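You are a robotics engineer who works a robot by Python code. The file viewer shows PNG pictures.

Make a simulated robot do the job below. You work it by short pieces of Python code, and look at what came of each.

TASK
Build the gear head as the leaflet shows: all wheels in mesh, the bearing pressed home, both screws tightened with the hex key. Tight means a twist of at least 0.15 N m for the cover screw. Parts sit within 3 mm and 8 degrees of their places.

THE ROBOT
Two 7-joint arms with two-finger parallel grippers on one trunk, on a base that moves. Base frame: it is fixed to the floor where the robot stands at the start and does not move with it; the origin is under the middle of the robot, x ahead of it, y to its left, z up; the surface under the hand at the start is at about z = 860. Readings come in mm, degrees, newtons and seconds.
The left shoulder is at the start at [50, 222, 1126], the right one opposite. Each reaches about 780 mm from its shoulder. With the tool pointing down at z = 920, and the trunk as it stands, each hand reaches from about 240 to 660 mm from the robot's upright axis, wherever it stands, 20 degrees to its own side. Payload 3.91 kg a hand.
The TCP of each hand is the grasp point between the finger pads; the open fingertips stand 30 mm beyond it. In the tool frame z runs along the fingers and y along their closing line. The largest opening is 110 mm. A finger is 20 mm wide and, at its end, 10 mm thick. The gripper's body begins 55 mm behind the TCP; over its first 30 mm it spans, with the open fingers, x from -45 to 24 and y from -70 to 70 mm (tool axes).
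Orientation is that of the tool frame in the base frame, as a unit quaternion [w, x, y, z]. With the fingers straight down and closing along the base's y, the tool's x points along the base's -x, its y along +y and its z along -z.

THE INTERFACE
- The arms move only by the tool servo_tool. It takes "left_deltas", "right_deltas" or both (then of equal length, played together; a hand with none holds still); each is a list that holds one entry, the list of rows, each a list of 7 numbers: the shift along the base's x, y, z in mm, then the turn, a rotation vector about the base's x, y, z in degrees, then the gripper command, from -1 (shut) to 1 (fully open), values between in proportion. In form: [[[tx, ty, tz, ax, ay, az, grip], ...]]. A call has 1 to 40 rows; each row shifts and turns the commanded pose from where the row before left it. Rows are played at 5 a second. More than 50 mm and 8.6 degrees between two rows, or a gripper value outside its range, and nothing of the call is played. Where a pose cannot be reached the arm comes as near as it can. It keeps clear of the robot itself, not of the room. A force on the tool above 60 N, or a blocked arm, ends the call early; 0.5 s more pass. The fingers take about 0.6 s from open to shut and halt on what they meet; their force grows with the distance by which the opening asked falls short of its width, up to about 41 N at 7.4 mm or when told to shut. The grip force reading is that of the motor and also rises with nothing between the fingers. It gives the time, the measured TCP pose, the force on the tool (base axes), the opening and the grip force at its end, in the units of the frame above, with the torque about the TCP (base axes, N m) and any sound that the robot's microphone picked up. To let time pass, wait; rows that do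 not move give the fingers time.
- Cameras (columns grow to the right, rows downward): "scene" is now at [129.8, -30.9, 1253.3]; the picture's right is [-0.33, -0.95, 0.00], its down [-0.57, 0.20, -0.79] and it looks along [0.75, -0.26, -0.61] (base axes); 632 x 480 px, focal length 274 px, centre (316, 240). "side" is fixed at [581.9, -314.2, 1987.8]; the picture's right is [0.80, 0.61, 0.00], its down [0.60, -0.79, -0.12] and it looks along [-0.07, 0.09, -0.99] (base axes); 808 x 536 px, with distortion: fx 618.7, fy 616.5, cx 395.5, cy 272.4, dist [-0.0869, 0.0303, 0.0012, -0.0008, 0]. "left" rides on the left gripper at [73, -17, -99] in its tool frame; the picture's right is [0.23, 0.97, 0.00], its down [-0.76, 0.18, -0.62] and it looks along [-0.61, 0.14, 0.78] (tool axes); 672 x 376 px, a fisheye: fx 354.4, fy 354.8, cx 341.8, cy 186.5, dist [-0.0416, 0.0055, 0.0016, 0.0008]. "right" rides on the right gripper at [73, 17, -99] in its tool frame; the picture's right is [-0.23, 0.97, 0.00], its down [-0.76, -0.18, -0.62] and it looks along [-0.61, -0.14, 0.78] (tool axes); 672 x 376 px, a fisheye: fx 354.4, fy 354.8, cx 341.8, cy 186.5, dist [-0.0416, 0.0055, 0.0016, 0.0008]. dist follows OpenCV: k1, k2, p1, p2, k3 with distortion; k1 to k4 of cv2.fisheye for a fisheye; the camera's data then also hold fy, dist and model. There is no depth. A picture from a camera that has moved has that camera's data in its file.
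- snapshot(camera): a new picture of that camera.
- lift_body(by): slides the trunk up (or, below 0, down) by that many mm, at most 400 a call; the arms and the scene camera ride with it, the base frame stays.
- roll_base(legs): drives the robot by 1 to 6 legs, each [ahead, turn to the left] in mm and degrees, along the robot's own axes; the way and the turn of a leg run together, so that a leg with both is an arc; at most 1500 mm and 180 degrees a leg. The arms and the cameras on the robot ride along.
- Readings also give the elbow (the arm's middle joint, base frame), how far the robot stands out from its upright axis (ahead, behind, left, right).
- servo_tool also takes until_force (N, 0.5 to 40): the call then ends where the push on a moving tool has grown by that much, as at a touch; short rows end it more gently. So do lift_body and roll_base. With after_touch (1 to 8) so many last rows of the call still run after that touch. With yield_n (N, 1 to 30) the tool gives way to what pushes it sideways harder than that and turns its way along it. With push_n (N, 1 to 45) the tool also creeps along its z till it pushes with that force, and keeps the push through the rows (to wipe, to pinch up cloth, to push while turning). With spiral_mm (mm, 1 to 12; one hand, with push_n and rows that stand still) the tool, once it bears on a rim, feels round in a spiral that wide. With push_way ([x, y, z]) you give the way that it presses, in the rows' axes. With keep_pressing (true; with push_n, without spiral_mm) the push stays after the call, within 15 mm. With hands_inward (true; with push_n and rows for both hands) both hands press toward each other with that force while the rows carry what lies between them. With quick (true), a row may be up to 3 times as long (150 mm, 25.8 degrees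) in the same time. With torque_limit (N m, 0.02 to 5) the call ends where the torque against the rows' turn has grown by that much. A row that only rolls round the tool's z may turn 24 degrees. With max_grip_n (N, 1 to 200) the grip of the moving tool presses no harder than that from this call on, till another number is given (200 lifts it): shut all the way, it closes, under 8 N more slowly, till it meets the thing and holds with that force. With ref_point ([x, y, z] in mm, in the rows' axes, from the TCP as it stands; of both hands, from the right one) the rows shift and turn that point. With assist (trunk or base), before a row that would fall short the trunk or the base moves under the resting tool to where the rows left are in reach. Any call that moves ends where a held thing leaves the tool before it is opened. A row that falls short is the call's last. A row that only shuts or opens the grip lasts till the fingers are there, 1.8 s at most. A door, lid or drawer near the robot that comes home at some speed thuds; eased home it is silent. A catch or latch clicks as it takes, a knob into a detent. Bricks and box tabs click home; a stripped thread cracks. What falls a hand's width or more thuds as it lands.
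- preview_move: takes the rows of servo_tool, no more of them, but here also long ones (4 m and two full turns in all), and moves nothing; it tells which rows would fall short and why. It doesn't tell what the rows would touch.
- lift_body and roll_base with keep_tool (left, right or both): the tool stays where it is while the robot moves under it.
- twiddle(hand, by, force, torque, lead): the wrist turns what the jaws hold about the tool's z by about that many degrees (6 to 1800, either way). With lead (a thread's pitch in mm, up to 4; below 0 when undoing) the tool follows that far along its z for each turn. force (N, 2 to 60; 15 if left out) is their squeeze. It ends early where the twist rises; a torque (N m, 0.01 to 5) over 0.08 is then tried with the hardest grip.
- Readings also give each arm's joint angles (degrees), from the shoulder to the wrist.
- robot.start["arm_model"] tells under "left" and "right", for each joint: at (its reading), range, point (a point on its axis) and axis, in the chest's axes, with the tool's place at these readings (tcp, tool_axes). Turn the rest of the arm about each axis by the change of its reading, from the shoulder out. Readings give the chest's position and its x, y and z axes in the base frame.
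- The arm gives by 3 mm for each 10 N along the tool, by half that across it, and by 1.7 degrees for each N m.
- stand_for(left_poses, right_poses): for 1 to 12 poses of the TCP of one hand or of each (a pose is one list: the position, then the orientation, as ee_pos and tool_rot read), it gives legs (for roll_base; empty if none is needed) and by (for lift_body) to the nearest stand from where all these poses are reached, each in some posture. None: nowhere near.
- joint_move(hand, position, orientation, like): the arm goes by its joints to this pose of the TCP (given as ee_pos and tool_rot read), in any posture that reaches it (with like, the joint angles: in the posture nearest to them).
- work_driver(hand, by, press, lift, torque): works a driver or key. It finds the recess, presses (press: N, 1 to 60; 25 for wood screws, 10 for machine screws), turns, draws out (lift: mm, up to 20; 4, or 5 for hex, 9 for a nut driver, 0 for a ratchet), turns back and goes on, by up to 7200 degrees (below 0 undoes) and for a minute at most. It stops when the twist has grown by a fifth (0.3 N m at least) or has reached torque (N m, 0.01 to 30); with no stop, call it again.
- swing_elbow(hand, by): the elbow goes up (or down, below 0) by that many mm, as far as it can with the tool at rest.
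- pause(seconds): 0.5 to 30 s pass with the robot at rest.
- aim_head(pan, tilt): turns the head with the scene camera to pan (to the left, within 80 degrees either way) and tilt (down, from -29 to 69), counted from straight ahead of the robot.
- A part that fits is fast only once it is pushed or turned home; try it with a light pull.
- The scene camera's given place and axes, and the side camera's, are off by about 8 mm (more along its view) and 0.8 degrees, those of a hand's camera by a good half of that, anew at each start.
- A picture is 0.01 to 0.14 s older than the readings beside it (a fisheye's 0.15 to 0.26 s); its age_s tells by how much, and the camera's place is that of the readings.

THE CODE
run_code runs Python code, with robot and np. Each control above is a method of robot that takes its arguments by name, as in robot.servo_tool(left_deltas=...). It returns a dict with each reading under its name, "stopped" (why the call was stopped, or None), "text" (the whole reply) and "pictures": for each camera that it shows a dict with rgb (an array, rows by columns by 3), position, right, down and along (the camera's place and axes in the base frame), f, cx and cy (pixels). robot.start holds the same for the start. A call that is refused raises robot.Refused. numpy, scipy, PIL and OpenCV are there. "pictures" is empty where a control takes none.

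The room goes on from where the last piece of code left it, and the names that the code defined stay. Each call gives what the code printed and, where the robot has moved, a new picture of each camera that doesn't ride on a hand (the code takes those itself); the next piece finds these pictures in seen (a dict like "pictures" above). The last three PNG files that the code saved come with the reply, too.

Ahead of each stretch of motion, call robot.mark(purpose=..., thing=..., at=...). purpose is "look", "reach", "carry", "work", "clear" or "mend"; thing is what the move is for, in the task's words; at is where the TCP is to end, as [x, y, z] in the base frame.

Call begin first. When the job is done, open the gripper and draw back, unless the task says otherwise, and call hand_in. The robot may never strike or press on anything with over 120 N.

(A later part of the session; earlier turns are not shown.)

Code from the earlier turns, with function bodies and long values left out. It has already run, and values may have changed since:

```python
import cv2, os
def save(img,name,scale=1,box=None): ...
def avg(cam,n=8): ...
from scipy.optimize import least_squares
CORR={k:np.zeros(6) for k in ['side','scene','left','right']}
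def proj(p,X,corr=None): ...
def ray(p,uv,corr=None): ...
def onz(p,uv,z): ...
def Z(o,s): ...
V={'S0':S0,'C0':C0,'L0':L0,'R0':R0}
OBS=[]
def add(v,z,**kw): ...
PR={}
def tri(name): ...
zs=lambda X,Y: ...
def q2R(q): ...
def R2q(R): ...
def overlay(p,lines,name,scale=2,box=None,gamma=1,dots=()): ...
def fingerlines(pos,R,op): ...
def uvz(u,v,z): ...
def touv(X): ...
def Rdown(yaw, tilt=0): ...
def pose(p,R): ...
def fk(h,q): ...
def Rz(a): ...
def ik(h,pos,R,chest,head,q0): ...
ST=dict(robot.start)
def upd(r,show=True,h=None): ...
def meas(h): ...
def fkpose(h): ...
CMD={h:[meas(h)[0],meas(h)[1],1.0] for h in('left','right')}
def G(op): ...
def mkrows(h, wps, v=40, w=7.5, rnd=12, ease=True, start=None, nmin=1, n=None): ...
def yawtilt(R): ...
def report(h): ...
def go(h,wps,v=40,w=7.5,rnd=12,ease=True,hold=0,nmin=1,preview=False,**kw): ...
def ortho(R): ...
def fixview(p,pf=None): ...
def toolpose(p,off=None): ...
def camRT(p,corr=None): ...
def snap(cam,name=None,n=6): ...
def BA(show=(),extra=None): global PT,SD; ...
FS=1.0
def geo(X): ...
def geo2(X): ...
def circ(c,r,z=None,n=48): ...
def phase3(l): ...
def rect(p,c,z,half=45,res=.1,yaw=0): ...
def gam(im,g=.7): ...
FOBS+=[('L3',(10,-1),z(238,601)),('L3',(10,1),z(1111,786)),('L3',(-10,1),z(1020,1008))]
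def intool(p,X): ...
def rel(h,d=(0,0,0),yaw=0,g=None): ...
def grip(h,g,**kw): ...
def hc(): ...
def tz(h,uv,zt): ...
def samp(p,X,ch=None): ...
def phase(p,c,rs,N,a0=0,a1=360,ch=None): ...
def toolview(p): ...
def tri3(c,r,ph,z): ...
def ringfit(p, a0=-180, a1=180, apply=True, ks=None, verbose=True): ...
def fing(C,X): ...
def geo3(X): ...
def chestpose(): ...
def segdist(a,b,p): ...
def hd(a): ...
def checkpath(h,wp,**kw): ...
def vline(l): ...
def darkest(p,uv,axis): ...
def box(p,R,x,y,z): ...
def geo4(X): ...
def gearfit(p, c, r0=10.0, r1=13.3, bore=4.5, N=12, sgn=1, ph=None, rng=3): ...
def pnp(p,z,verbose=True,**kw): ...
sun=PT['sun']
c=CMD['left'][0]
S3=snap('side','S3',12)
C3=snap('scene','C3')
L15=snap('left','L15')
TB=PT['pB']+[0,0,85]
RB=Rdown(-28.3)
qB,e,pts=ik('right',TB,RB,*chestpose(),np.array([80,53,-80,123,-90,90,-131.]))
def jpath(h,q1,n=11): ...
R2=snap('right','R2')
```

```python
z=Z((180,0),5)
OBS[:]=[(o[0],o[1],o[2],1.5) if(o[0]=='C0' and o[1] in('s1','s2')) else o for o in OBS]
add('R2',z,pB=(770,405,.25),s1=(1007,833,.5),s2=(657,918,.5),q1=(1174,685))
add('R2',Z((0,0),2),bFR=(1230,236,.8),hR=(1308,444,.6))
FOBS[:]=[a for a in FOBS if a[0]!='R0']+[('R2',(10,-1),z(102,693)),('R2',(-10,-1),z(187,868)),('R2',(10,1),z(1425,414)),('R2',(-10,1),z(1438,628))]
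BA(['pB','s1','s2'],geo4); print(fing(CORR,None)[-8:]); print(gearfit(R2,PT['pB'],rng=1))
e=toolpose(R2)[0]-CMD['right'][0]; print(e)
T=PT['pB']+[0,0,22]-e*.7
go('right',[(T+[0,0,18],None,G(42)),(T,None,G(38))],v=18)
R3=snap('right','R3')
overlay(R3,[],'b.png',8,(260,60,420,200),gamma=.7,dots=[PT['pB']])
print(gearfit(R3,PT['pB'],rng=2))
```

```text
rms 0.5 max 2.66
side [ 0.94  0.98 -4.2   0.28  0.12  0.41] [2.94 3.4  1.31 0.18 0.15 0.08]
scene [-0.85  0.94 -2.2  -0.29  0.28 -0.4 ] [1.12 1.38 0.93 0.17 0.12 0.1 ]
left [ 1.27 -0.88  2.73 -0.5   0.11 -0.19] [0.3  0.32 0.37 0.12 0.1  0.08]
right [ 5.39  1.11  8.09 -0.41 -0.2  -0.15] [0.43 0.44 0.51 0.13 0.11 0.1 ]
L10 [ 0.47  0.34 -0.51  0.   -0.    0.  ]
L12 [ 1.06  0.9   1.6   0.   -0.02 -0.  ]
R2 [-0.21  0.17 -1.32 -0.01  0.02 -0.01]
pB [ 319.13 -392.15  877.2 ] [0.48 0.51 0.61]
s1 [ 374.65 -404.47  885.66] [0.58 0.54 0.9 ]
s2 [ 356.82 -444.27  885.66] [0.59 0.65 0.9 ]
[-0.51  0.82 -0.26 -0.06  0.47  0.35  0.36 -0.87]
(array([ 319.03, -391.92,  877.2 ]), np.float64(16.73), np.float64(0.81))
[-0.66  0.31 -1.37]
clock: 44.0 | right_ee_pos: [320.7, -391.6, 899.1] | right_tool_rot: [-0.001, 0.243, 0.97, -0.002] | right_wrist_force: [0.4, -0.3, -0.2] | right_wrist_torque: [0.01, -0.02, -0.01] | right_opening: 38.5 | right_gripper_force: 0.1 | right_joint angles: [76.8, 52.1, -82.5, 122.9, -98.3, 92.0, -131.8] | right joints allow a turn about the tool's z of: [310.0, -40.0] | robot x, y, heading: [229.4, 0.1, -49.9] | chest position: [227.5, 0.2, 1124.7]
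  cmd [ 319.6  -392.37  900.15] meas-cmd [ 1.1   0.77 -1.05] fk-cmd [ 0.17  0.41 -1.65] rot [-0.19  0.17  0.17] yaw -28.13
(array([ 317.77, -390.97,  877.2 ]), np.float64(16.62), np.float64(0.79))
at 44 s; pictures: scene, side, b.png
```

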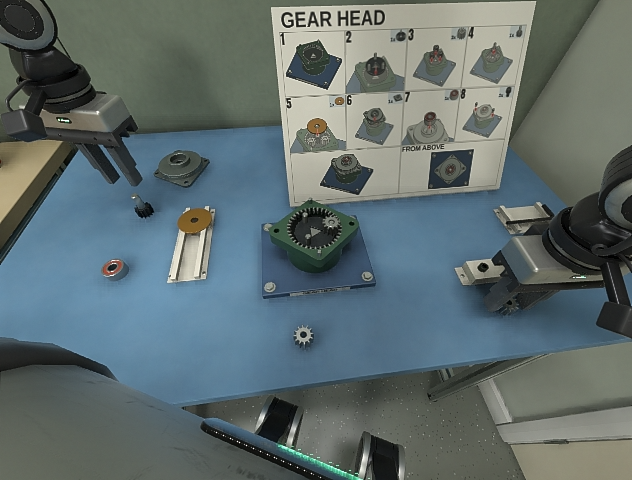

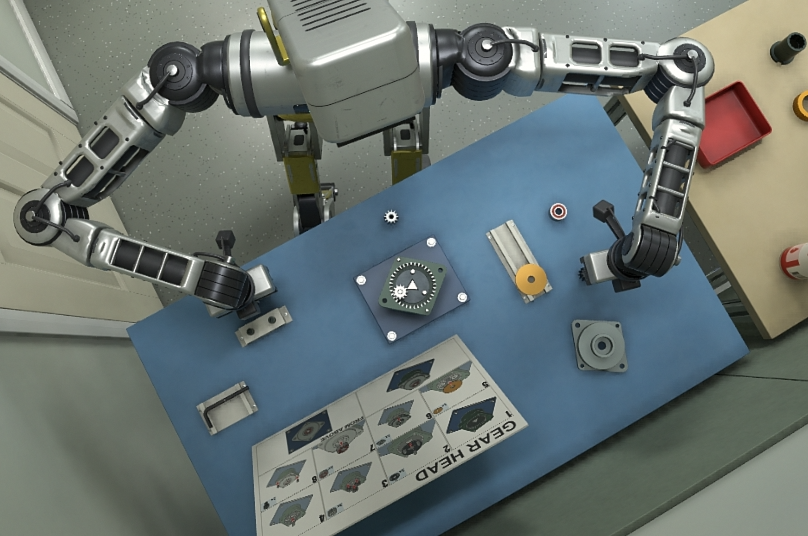

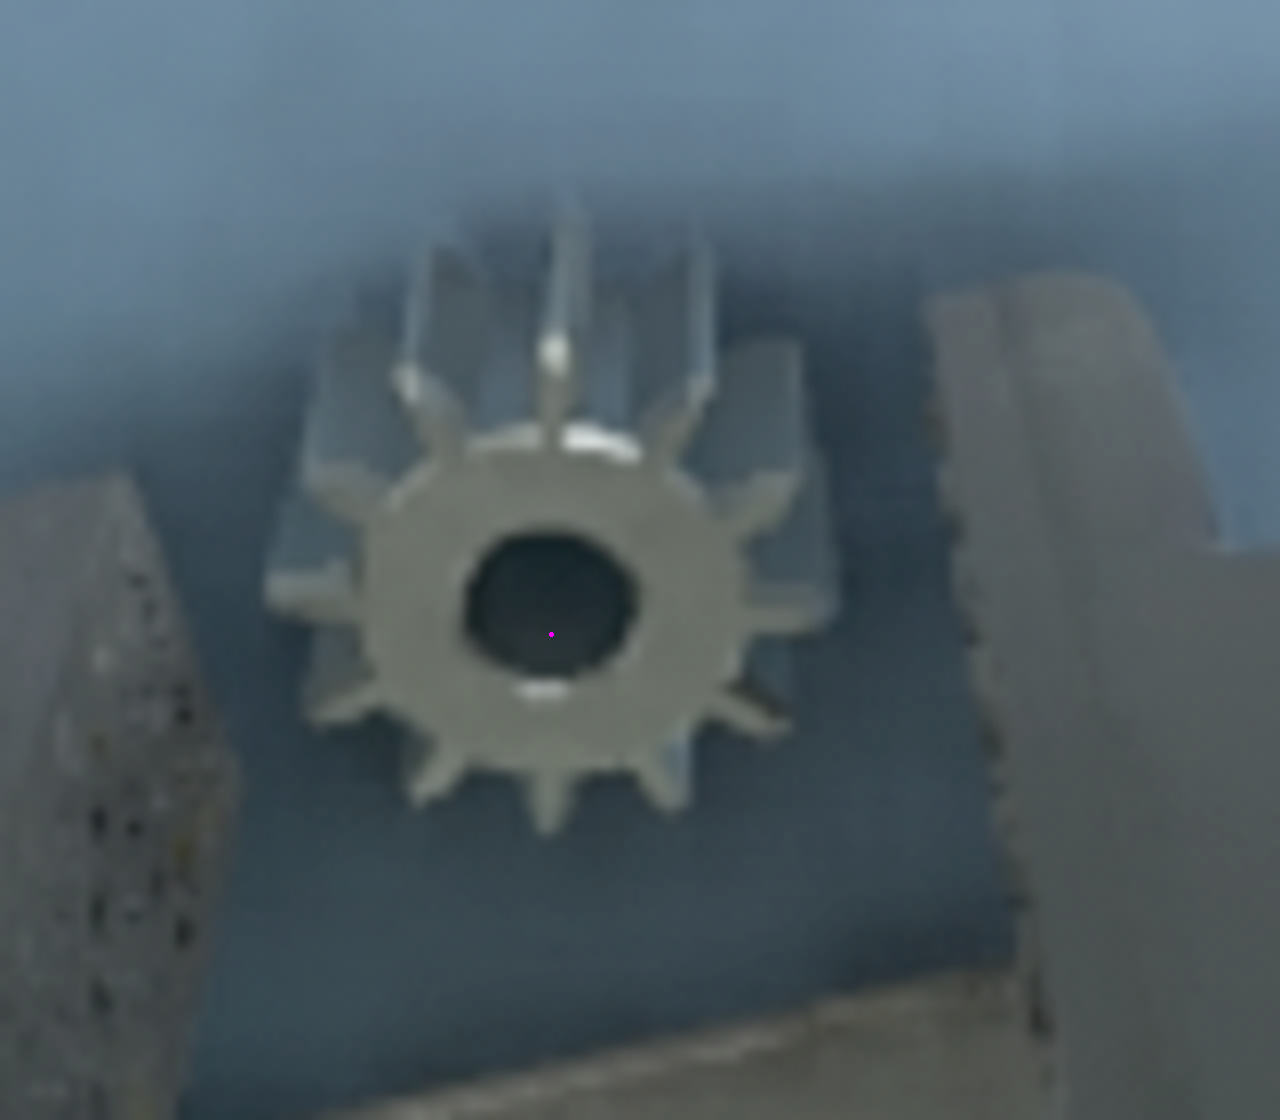

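```python
z=Z((260,60),8)
add('R3',z,pB=(551,606,.25))
FOBS+=[('R3',(10,-1),z(128,471)),('R3',(-10,-1),z(245,775)),('R3',(10,1),z(921,298))]
BA(['pB'],geo4); print(fing(CORR,None)[-14:]); PHB=intool(R3,PT['pB']); print(PHB)
grip('right',-1,max_grip_n=25)
if 24<ST['right_opening']<27.5:
    PHB[1]=0; R=Rdown(-9.5); T=PT['p3']+[0,0,23]-R@PHB+[0,0,1]
    robot.mark(purpose='carry',thing='second planet wheel',at=[T[0],T[1],961])
    c=CMD['right'][0]
    go('right',[(c+[0,0,45],),(c+[60,50,95],Rdown(-24)),(T+[-12,-10,20],R),(T,R)],rnd=8,v=36)
    R4=snap('right','R4'); ringfit(R4,-100,100)
    overlay(R4,[],'b.png',5,(160,0,480,230),gamma=.7,dots=[PT[k] for k in('hL','hR','dN','dF','p1','p2','p3')])
```

```text
rms 0.5 max 2.67
side [ 0.76  0.99 -4.35  0.28  0.13  0.45] [2.92 3.4  1.26 0.18 0.15 0.08]
scene [-1.03  1.   -2.32 -0.29  0.31 -0.37] [1.11 1.38 0.92 0.17 0.12 0.1 ]
left [ 1.29 -0.89  2.73 -0.5   0.1  -0.17] [0.3  0.32 0.37 0.12 0.1  0.08]
right [ 5.33  1.47  8.02 -0.35 -0.2  -0.11] [0.35 0.38 0.47 0.13 0.11 0.09]
L12 [ 1.    0.92  1.55  0.   -0.02 -0.  ]
R2 [-0.53  0.37 -1.6  -0.    0.03 -0.01]
R3 [ 0.49 -0.4   0.37 -0.   -0.    0.  ]
pB [ 318.85 -392.    876.98] [0.42 0.45 0.59]
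[-0.33  0.46 -0.1  -0.39  0.39 -0.2   0.33 -1.42  0.03  0.27 -0.28  0.4   0.13  0.45]
[ 1.1  -0.08 22.09]
clock: 44.8 | right_ee_pos: [320.6, -391.6, 899.2] | right_tool_rot: [-0.001, 0.243, 0.97, -0.002] | right_wrist_force: [-0.2, -0.5, 1.1] | right_mean force: [0.08, 0.24, -0.02] | right_wrist_torque: [-0.01, 0.03, -0.02] | right_opening: 25.7 | right_gripper_force: 21.7 | right_joint angles: [76.8, 52.1, -82.5, 122.9, -98.3, 92.0, -131.7] | right joints allow a turn about the tool's z of: [310.0, -40.0] | robot x, y, heading: [229.4, 0.1, -49.9] | chest position: [227.5, 0.3, 1124.7]
  cmd [ 319.6  -392.37  900.15] meas-cmd [ 1.    0.77 -0.95] fk-cmd [ 0.18  0.55 -1.65] rot [-0.19  0.17  0.17] yaw -28.13
clock: 47.8 | right_ee_pos: [566.6, -206.6, 982.7] | right_tool_rot: [-0.001, 0.081, 0.997, 0.001] | right_wrist_force: [-0.1, 0.3, -0.2] | right_wrist_torque: [0.02, -0.01, -0.02] | right_opening: 25.7 | right_gripper_force: 21.5 | right_joint angles: [92.8, -8.6, -84.2, 78.2, -88.2, 95.8, -133.7] | right joints allow a turn about the tool's z of: [300.0, -30.0] | robot x, y, heading: [229.4, 0.1, -49.9] | chest position: [227.4, -0.8, 1127.0]
  cmd [ 565.4  -206.2   981.59] meas-cmd [ 1.2  -0.4   1.11] fk-cmd [ 0.33 -0.57  1.48] rot [0.12 0.1  0.21] yaw -9.29
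teeth [5, 6, 7, 8, 9, 10, 21, 22, 23] off [-2.04 -1.6   2.63 -0.    0.   -0.  ] rms px 0.867 sd [0.11 0.08 0.25] tool [ 563.84 -207.9   984.54] HC in tool [22.62 -3.78 54.63]
at 48 s; pictures: scene, side, b.png
```

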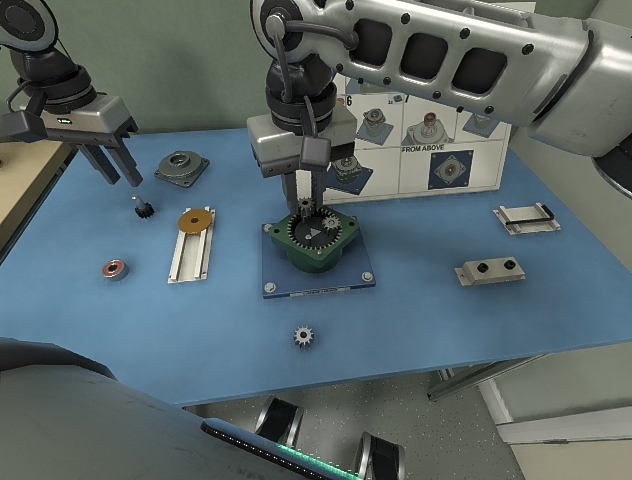

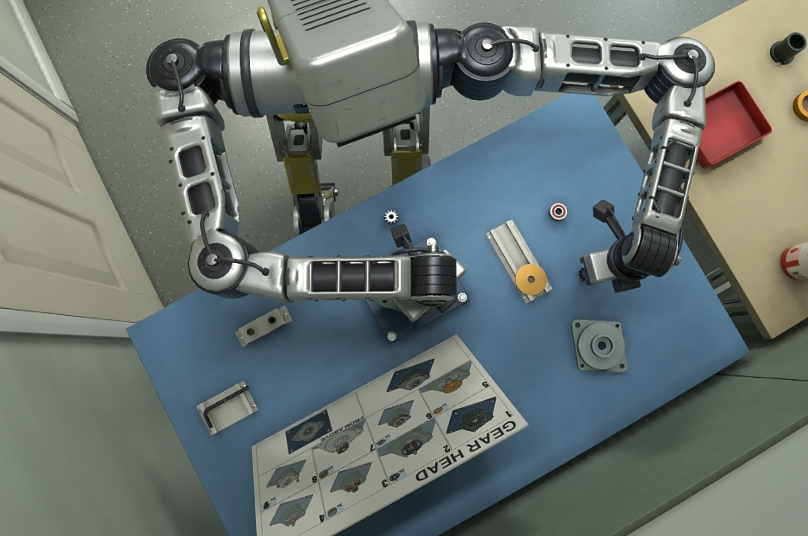

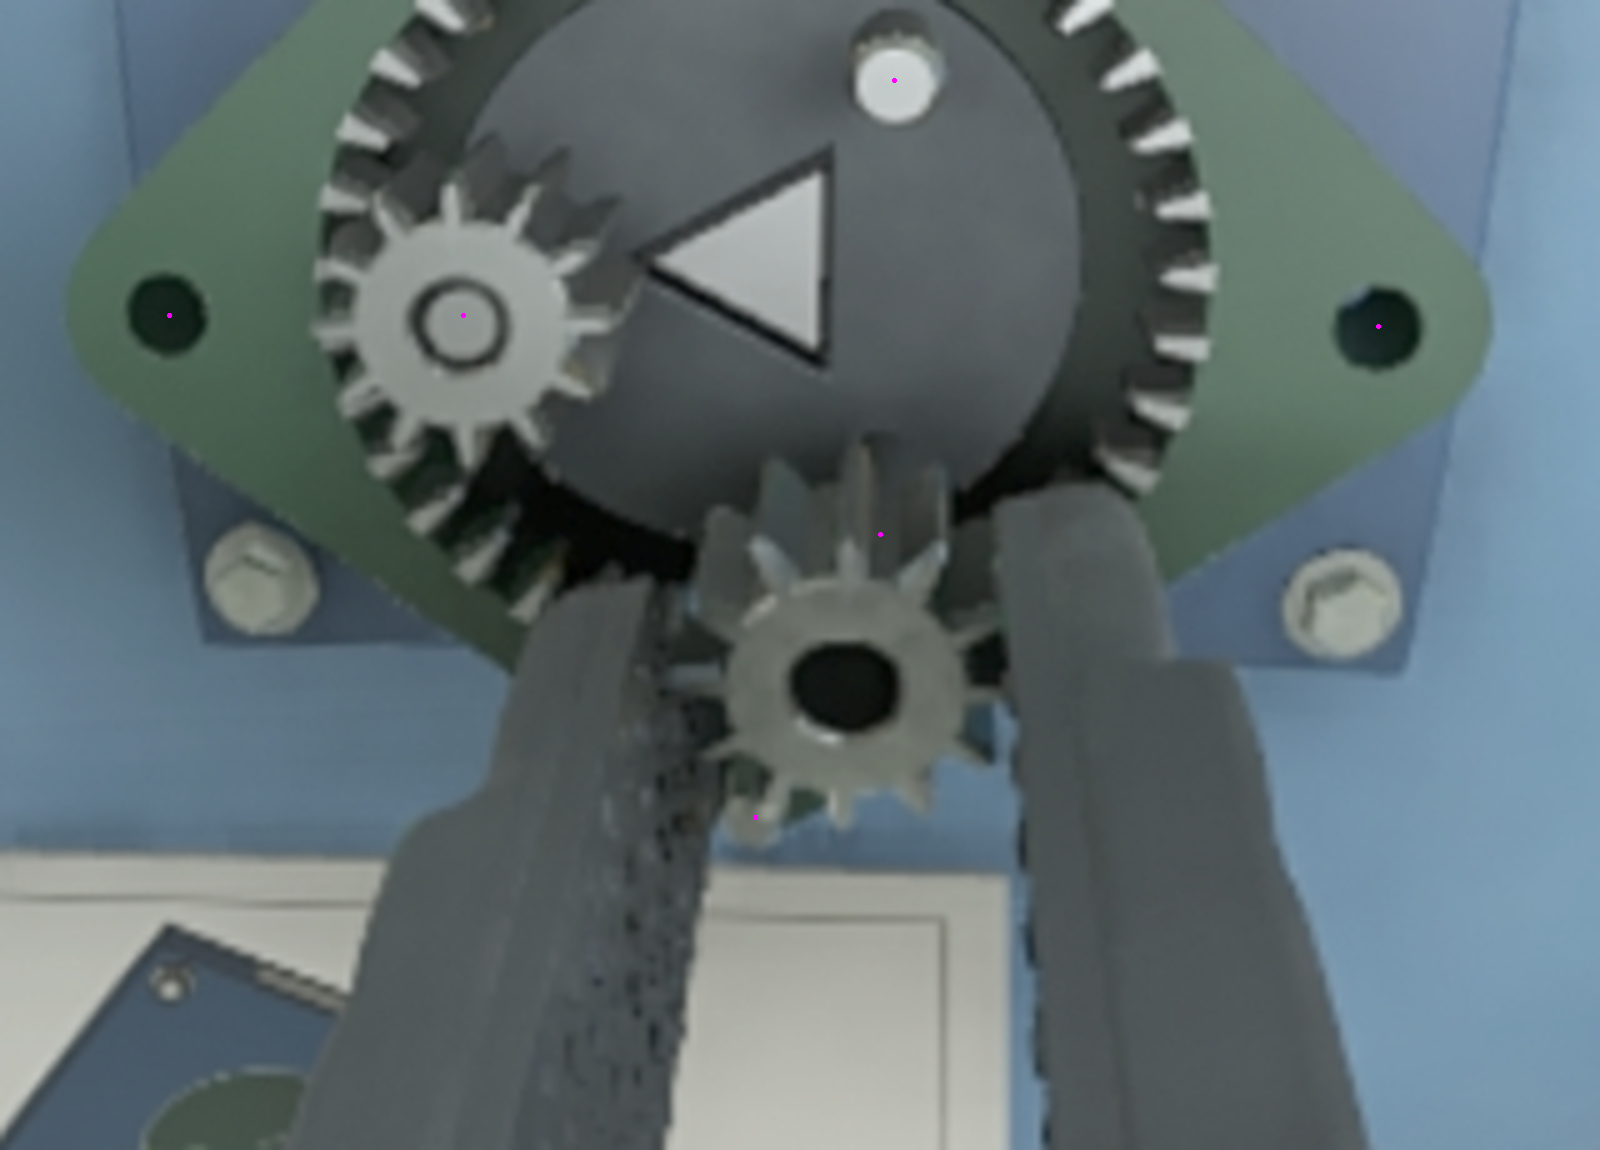

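```python
z=Z((160,0),5); R4['off']=np.zeros(6)
add('R4',z,hL=(1378,328,.25),hR=(167,314,.25),dF=(752,820,.7),bBL=(1345,612,.8),bBR=(258,586,.8))
BA(['hL','hR','p1','p2','p3','pB'],geo4); HC=hc()
a=onz(R4,z(894,87),935.6); b=onz(R4,z(461,325),935.6); print(a,b,np.linalg.norm(a-b))
p3=a+Rz(60)@(b-a); print(p3,phase3([a,b,p3]),HC)
PHB=tz('right',z(845,688),intool(R3,PT['pB'])[2]); t,R=toolpose(R4); print(PHB,t,t+R@PHB-p3)
C4=snap('scene','C4'); overlay(C4,[],'a.png',12,(265,185,365,265),gamma=.6,dots=[t+R@PHB,p3,a,b,PT['hL'],PT['hR']])
```

```text
rms 0.53 max 3.09
side [ 1.52  0.86 -4.73  0.28  0.1   0.45] [2.92 3.4  1.25 0.18 0.15 0.08]
scene [-1.37  1.16 -2.31 -0.28  0.32 -0.37] [1.11 1.38 0.92 0.17 0.12 0.1 ]
left [ 1.3  -0.95  2.82 -0.52  0.11 -0.15] [0.29 0.32 0.37 0.11 0.09 0.07]
right [ 5.28  1.7   7.46 -0.3  -0.2  -0.15] [0.34 0.38 0.44 0.13 0.11 0.09]
R2 [-0.37  0.29 -1.86 -0.01  0.03 -0.01]
R3 [ 0.47 -0.33  0.33 -0.   -0.    0.  ]
R4 [-1.3  -1.34  1.26 -0.01  0.02  0.01]
hL [ 563.58 -157.55  929.81] [0.3  0.29 0.27]
hR [ 518.25 -257.4   929.8 ] [0.31 0.32 0.28]
p1 [ 526.78 -188.69  935.37] [0.33 0.34 0.6 ]
p2 [ 530.49 -230.13  935.37] [0.36 0.48 0.61]
p3 [ 564.44 -205.87  935.37] [0.41 0.4  0.6 ]
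pB [ 318.81 -392.01  876.95] [0.41 0.44 0.59]
[ 527.38 -188.74  935.6 ] [ 531.3  -230.31  935.6 ] 41.74978169312375
[ 565.34 -206.13  935.6 ] (array([ 541.34, -208.39,  935.6 ]), np.float64(24.10424769913311), np.float64(5.3937481675228875)) [ 540.97 -207.64  929.81]
[ 0.29 -0.31 22.08] [ 564.58 -207.65  983.16] [-1.14 -1.74 25.48]
at 48 s; pictures: a.png
```

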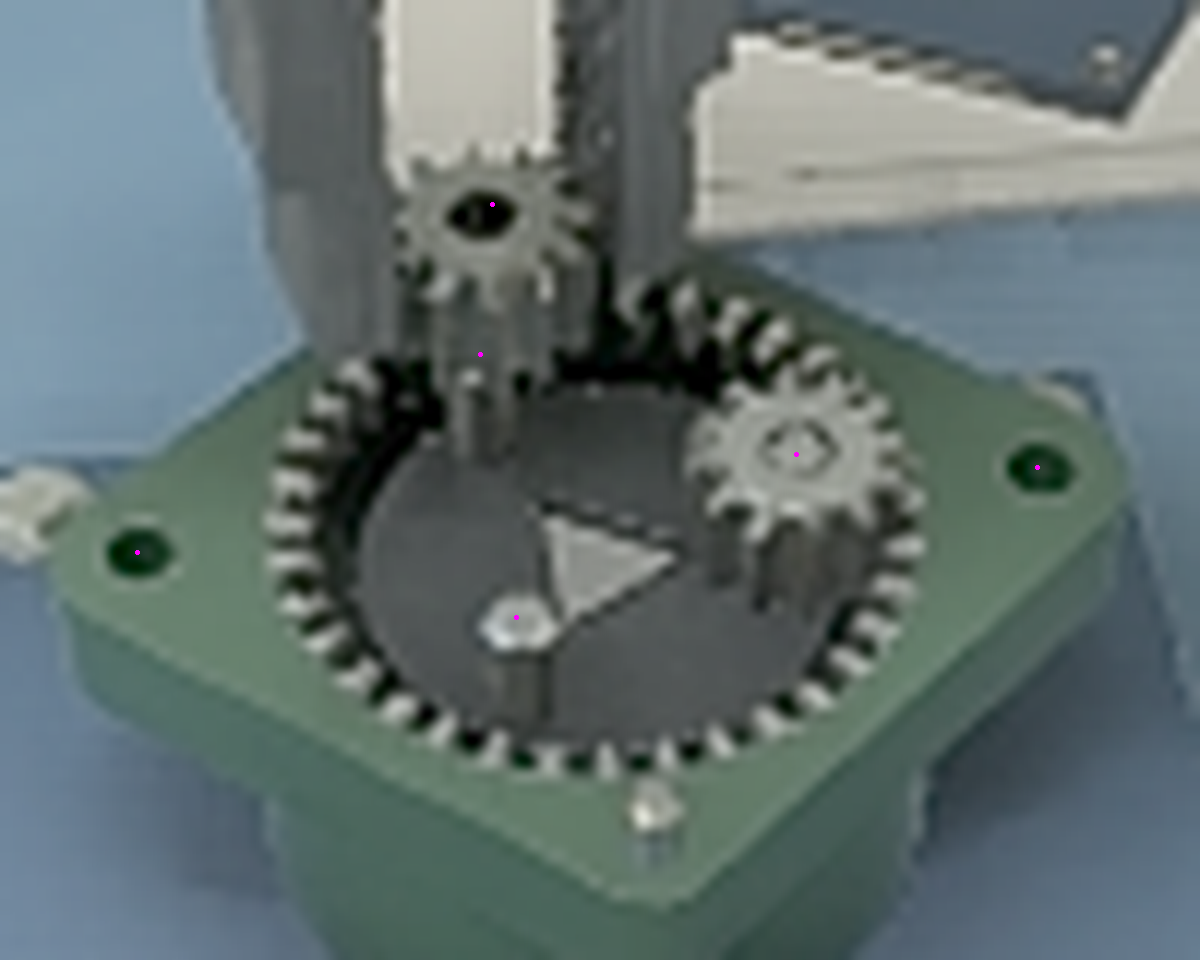

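```python
R5=snap('right','R5'); R5['off']=R4['off'].copy(); print(R5['position'],R4['position'],R4['spread'],R5['spread'],R5['age_s'])
overlay(R5,[],'b.png',5,(160,0,480,230),gamma=.7,dots=[PT[k] for k in('hL','hR','dN','dF')]+[a,b])
g=lambda p:p['rgb'].astype(np.float32).mean(2)
print(cv2.phaseCorrelate(g(R4)[0:90,170:470],g(R5)[0:90,170:470]))
```

```text
[ 495.9 -177.  1078.8] [ 495.9 -177.  1078.8] [0. 0. 0.] [0. 0. 0.] 0.171
((0.007720186289958519, 0.008209599990060212), 1.0027253473069933)
at 48 s; pictures: b.png
```

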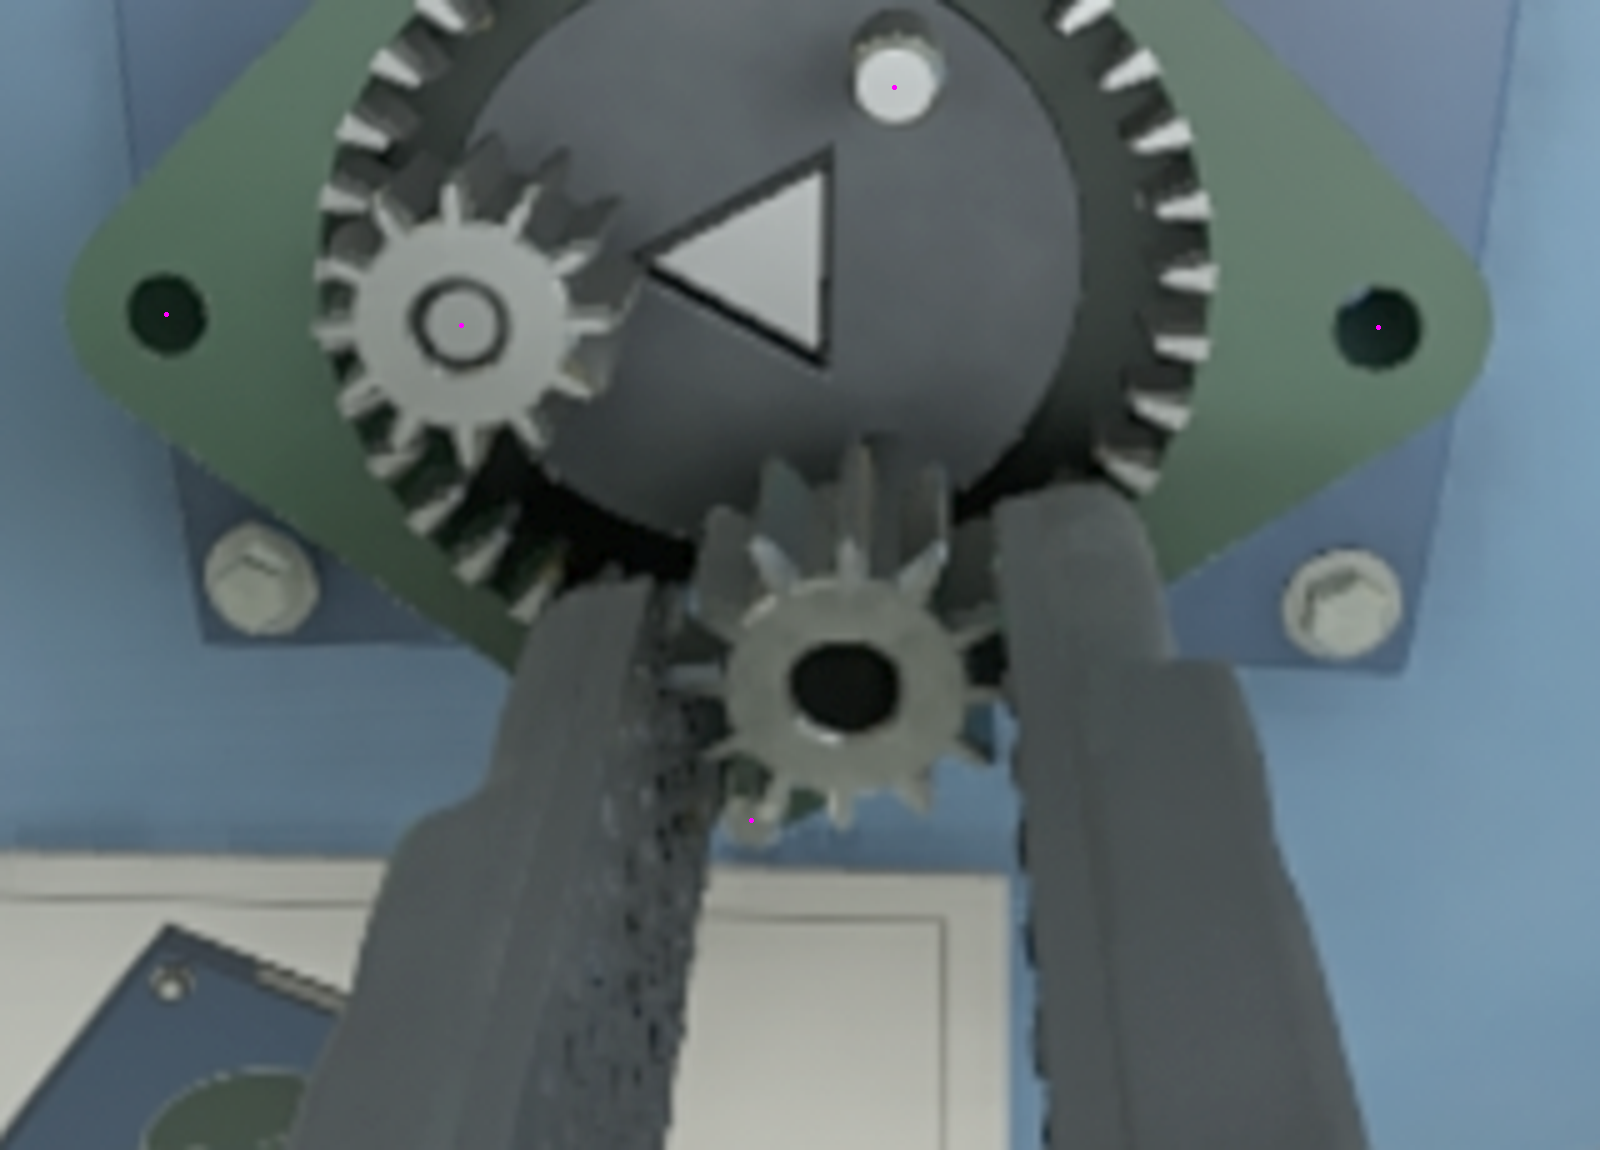

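```python
upd(robot.pause(seconds=.5),h='right'); report('right')
R5=snap('right','R5'); print(R5['position'],R4['position'])
print(cv2.phaseCorrelate(g(R4)[0:90,170:470],g(R5)[0:90,170:470]))
overlay(R5,[],'b.png',5,(160,0,480,230),gamma=.7,dots=[PT[k] for k in('hL','hR','dN','dF')]+[a,b])
```

```text
clock: 48.3 | right_ee_pos: [566.3, -206.7, 982.9] | right_tool_rot: [0.0, 0.082, 0.997, 0.001] | right_wrist_force: [0.1, 0.6, -1.5] | right_mean force: [0.04, -0.18, -0.39] | right_wrist_torque: [0.02, -0.02, -0.01] | right_opening: 25.7 | right_gripper_force: 21.6 | right_joint angles: [92.8, -8.5, -84.2, 78.3, -88.2, 95.7, -133.7] | robot x, y, heading: [229.4, 0.1, -49.9] | chest position: [227.3, -0.9, 1126.9]
  cmd [ 565.4  -206.2   981.59] meas-cmd [ 0.9  -0.5   1.31] fk-cmd [ 0.2  -0.85  1.43] rot [ 0.11 -0.01  0.1 ] yaw -9.4
[ 495.6 -177.2 1079. ] [ 495.9 -177.  1078.8]
((-4.8854581010977824, -0.014272589796917146), 0.9653123612580476)
at 48 s; pictures: scene, side, b.png
```

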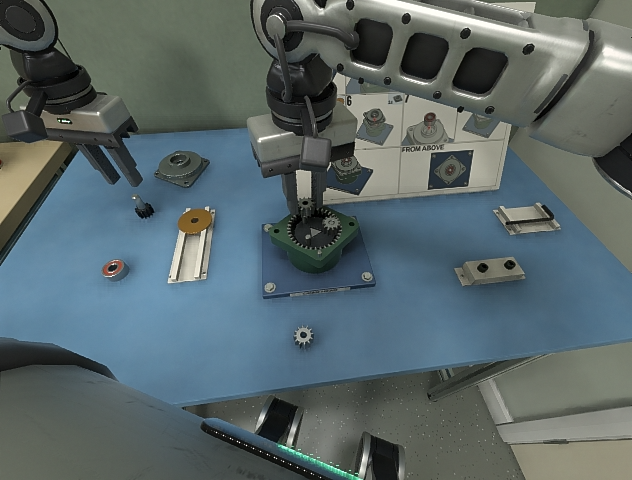

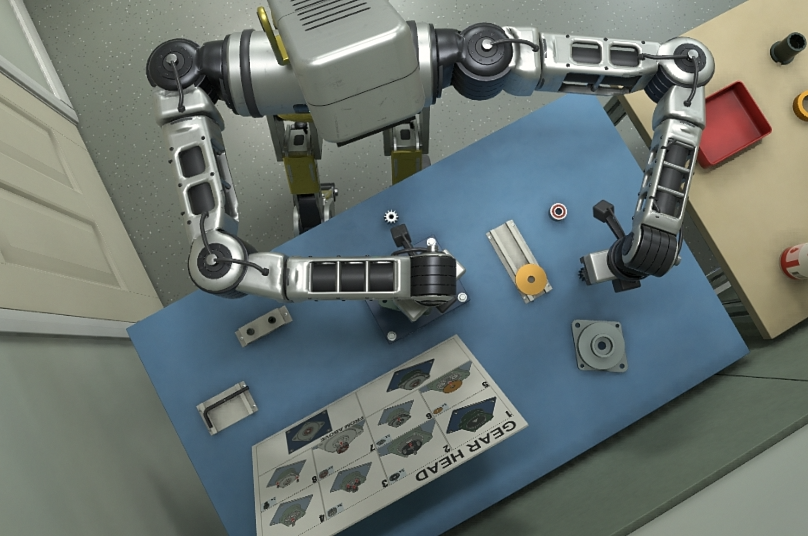

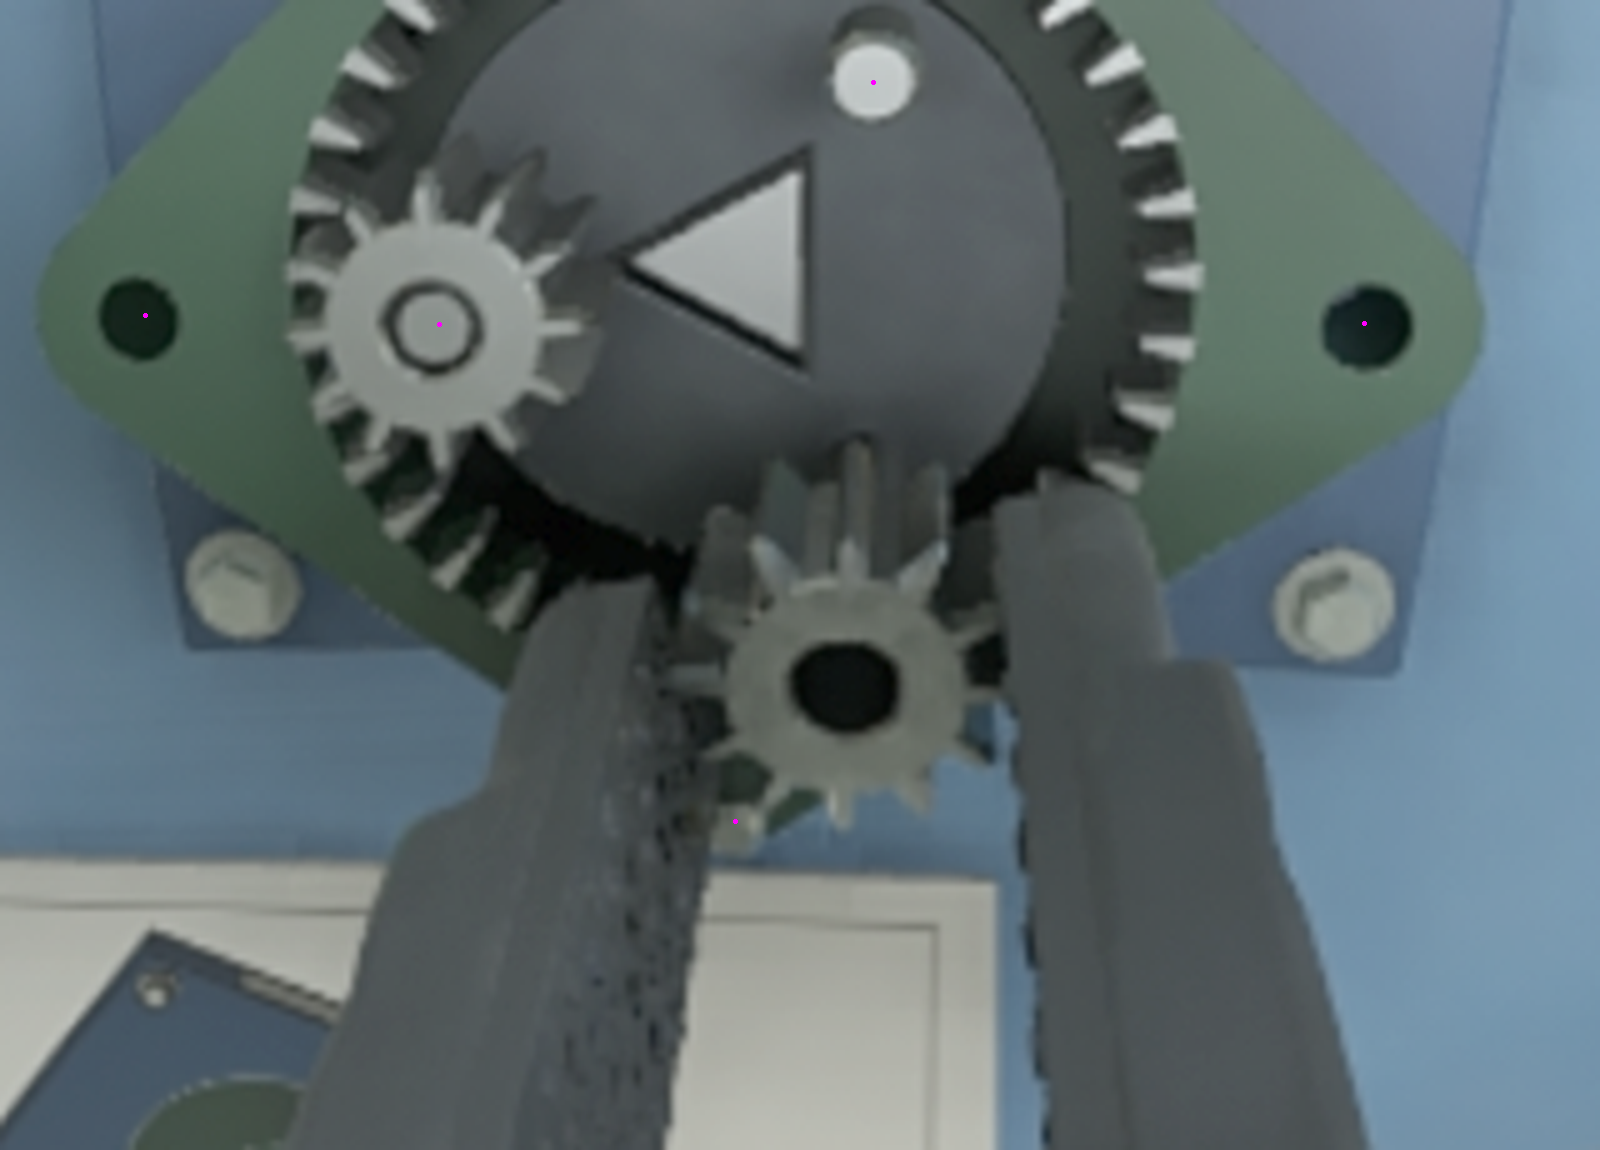

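```python
import inspect
for v in('L2','L3','L5','L8','L9','L10','L12','R2','R3','R4'): V[v]['loose']=3.0
def BA(show=(),extra=None):
    global PT
    from collections import Counter
    cnt=Counter(o[1] for o in OBS); names=[k for k in cnt if cnt[k]>1]
    cams=list(CORR); idx={n:i for i,n in enumerate(names)}; byv={}
    for v,k,uv,s in OBS:
        if k in idx: byv.setdefault(v,[]).append((idx[k],uv,s))
    vs=list(byv); nv=len(vs); B={v:([a[0] for a in l],np.array([a[1] for a in l]),np.array([a[2] for a in l])[:,None]) for v,l in byv.items()}
    x0=np.r_[np.concatenate([CORR[c] for c in cams]),np.concatenate([V[v].get('off',np.zeros(6)) for v in vs]),np.concatenate([PT[n] if n in PT else tri(n) for n in names])]
    k0=24+6*nv
    def f(x):
        C={c:x[6*i:6*i+6] for i,c in enumerate(cams)}; O=x[24:k0].reshape(-1,6); X=x[k0:].reshape(-1,3); r=[]
        for j,v in enumerate(vs):
            ii,uv,sg=B[v]; r.append(((proj(V[v],X[ii],np.r_[C[V[v]['cam']],O[j]])-uv)/sg).ravel())
        for j,v in enumerate(vs):
            c=V[v]['cam']; r.append(O[j]/V[v].get('loose',1)/({'side':np.ones(6)*.01,'scene':np.array([1,1,1,.08,.08,.08])}.get(c,np.array([.6,.6,.6,.06,.06,.06]))))
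        for c in cams: r.append(C[c]/(np.array([5,5,10,.5,.5,.5])*(1 if c in('side','scene') else .6)))
        for n,(xyz,sg) in PR.items():
            if n in idx: r.append((X[idx[n]]-xyz)/sg)
        r.append(fing(C,None)/FS)
        if extra: r.append(extra({n:X[i] for n,i in idx.items()}))
        return np.concatenate(r)
    s=least_squares(f,x0,loss='soft_l1',f_scale=2,x_scale='jac',max_nfev=5)
    for i,c in enumerate(cams): CORR[c]=s.x[6*i:6*i+6]
    for j,v in enumerate(vs): V[v]['off']=s.x[24+6*j:30+6*j]
    X=s.x[k0:].reshape(-1,3); PT.update({n:X[i] for n,i in idx.items()})
    sd=np.sqrt(np.diag(np.linalg.inv(s.jac.T@s.jac)))
    print('rms',np.sqrt(np.mean(s.fun**2)).round(2),'max',np.abs(s.fun).max().round(2))
    for i,c in enumerate(cams): print(c,CORR[c],sd[6*i:6*i+6])
    for v in vs[-2:]: print(v,V[v]['off'])
    for v,k,uv,sg in OBS:
        if k in idx:
            e=proj(V[v],PT[k])-uv
            if np.abs(e).max()/sg>2: print('  outlier',v,k,e)
    for n in (names if show=='all' else show): print(n,PT[n],sd[k0+3*idx[n]:k0+3+3*idx[n]])
z=Z((160,0),5)
add('R5',z,hL=(1367,326,.25),hR=(138.5,319,.25),dF=(735,828,.7),bBL=(1336,612,.8),bBR=(239,592,.8),p1b=(873,82,.25),p2b=(434,328,.25))
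add('R4',z,p1b=(894,87,.25),p2b=(461,325,.25))
add('C4',Z((265,185),12),hL=(138,553),hR=(1039,468),dN=(655,803),p1b=(518,621),p2b=(797,451))
def geo5(X): return np.r_[geo4(X),(X['p1b'][2]-X['p1'][2])/.1,(X['p2b'][2]-X['p1'][2])/.1]
BA(['hL','hR','p1b','p2b','p3','pB'],geo5); HC=hc()
a,b=PT['p1b'],PT['p2b']; p3=a+Rz(60)@(b-a); print(p3,phase3([a,b,p3]),HC)
print(intool(R3,PT['pB'])); PHB=tz('right',z(845,688),22.0); t,R=toolpose(R5); print(PHB,t,t+R@PHB-p3)
```

```text
rms 0.51 max 6.5
side [ 1.52  0.87 -4.72  0.28  0.1   0.45] [2.99 3.5  1.48 0.18 0.16 0.1 ]
scene [-1.37  1.15 -2.33 -0.28  0.32 -0.37] [1.09 1.33 0.95 0.17 0.13 0.11]
left [ 1.3  -0.94  2.82 -0.52  0.11 -0.15] [0.32 0.34 0.42 0.12 0.1  0.09]
right [ 5.29  1.68  7.6  -0.3  -0.19 -0.13] [0.35 0.38 0.44 0.13 0.11 0.1 ]
R5 [ 0.05  0.01 -0.91  0.02 -0.01 -0.01]
C4 [ 0.02  0.03 -0.    0.   -0.   -0.  ]
hL [ 563.58 -157.55  929.84] [0.38 0.35 0.28]
hR [ 518.21 -257.54  929.84] [0.37 0.38 0.29]
p1b [ 527.42 -188.76  934.79] [0.38 0.35 0.77]
p2b [ 531.32 -230.5   935.41] [0.38 0.41 0.59]
p3 [ 564.45 -205.86  935.43] [0.47 0.46 0.59]
pB [ 318.83 -391.99  876.95] [0.59 0.63 0.79]
[ 565.52 -206.25  935.41] (array([ 541.42, -208.51,  935.2 ]), np.float64(24.204005888067087), np.float64(5.3360093023839115)) [ 540.97 -207.68  929.84]
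[ 1.08 -0.13 22.11]
[ 0.34 -0.26 22.  ] [ 565.72 -206.5   981.13] [-0.18 -0.38 23.72]
at 48 s; pictures: none, as the robot has not moved
```

```python
d=np.array([.1,.35,0])
go('right',[rel('right',d+[0,0,-4]),rel('right',d+[0,0,-19.3])],v=2.5,rnd=1,until_force=6)
R6=snap('right','R6')
overlay(R6,[],'b.png',5,(130,0,490,230),gamma=.7,dots=[PT[k] for k in('hL','hR','dN','dF')]+[a,b])
```

```text
clock: 50.6 | right_ee_pos: [565.1, -205.9, 963.2] | right_tool_rot: [0.0, 0.082, 0.997, 0.001] | right_wrist_force: [0.2, 0.8, -0.8] | right_wrist_torque: [0.01, -0.01, 0.01] | right_opening: 25.7 | right_gripper_force: 21.7 | right_joint angles: [90.9, -8.3, -86.0, 79.0, -89.7, 93.9, -133.4] | right joints allow a turn about the tool's z of: [300.0, -30.0] | robot x, y, heading: [229.4, 0.1, -49.9] | chest position: [227.3, -0.9, 1127.0]
  cmd [ 565.5  -205.85  962.29] meas-cmd [-0.4  -0.05  0.91] fk-cmd [-0.58 -0.6   0.7 ] rot [ 0.11 -0.01  0.1 ] yaw -9.4
at 51 s; pictures: scene, side, b.png
```

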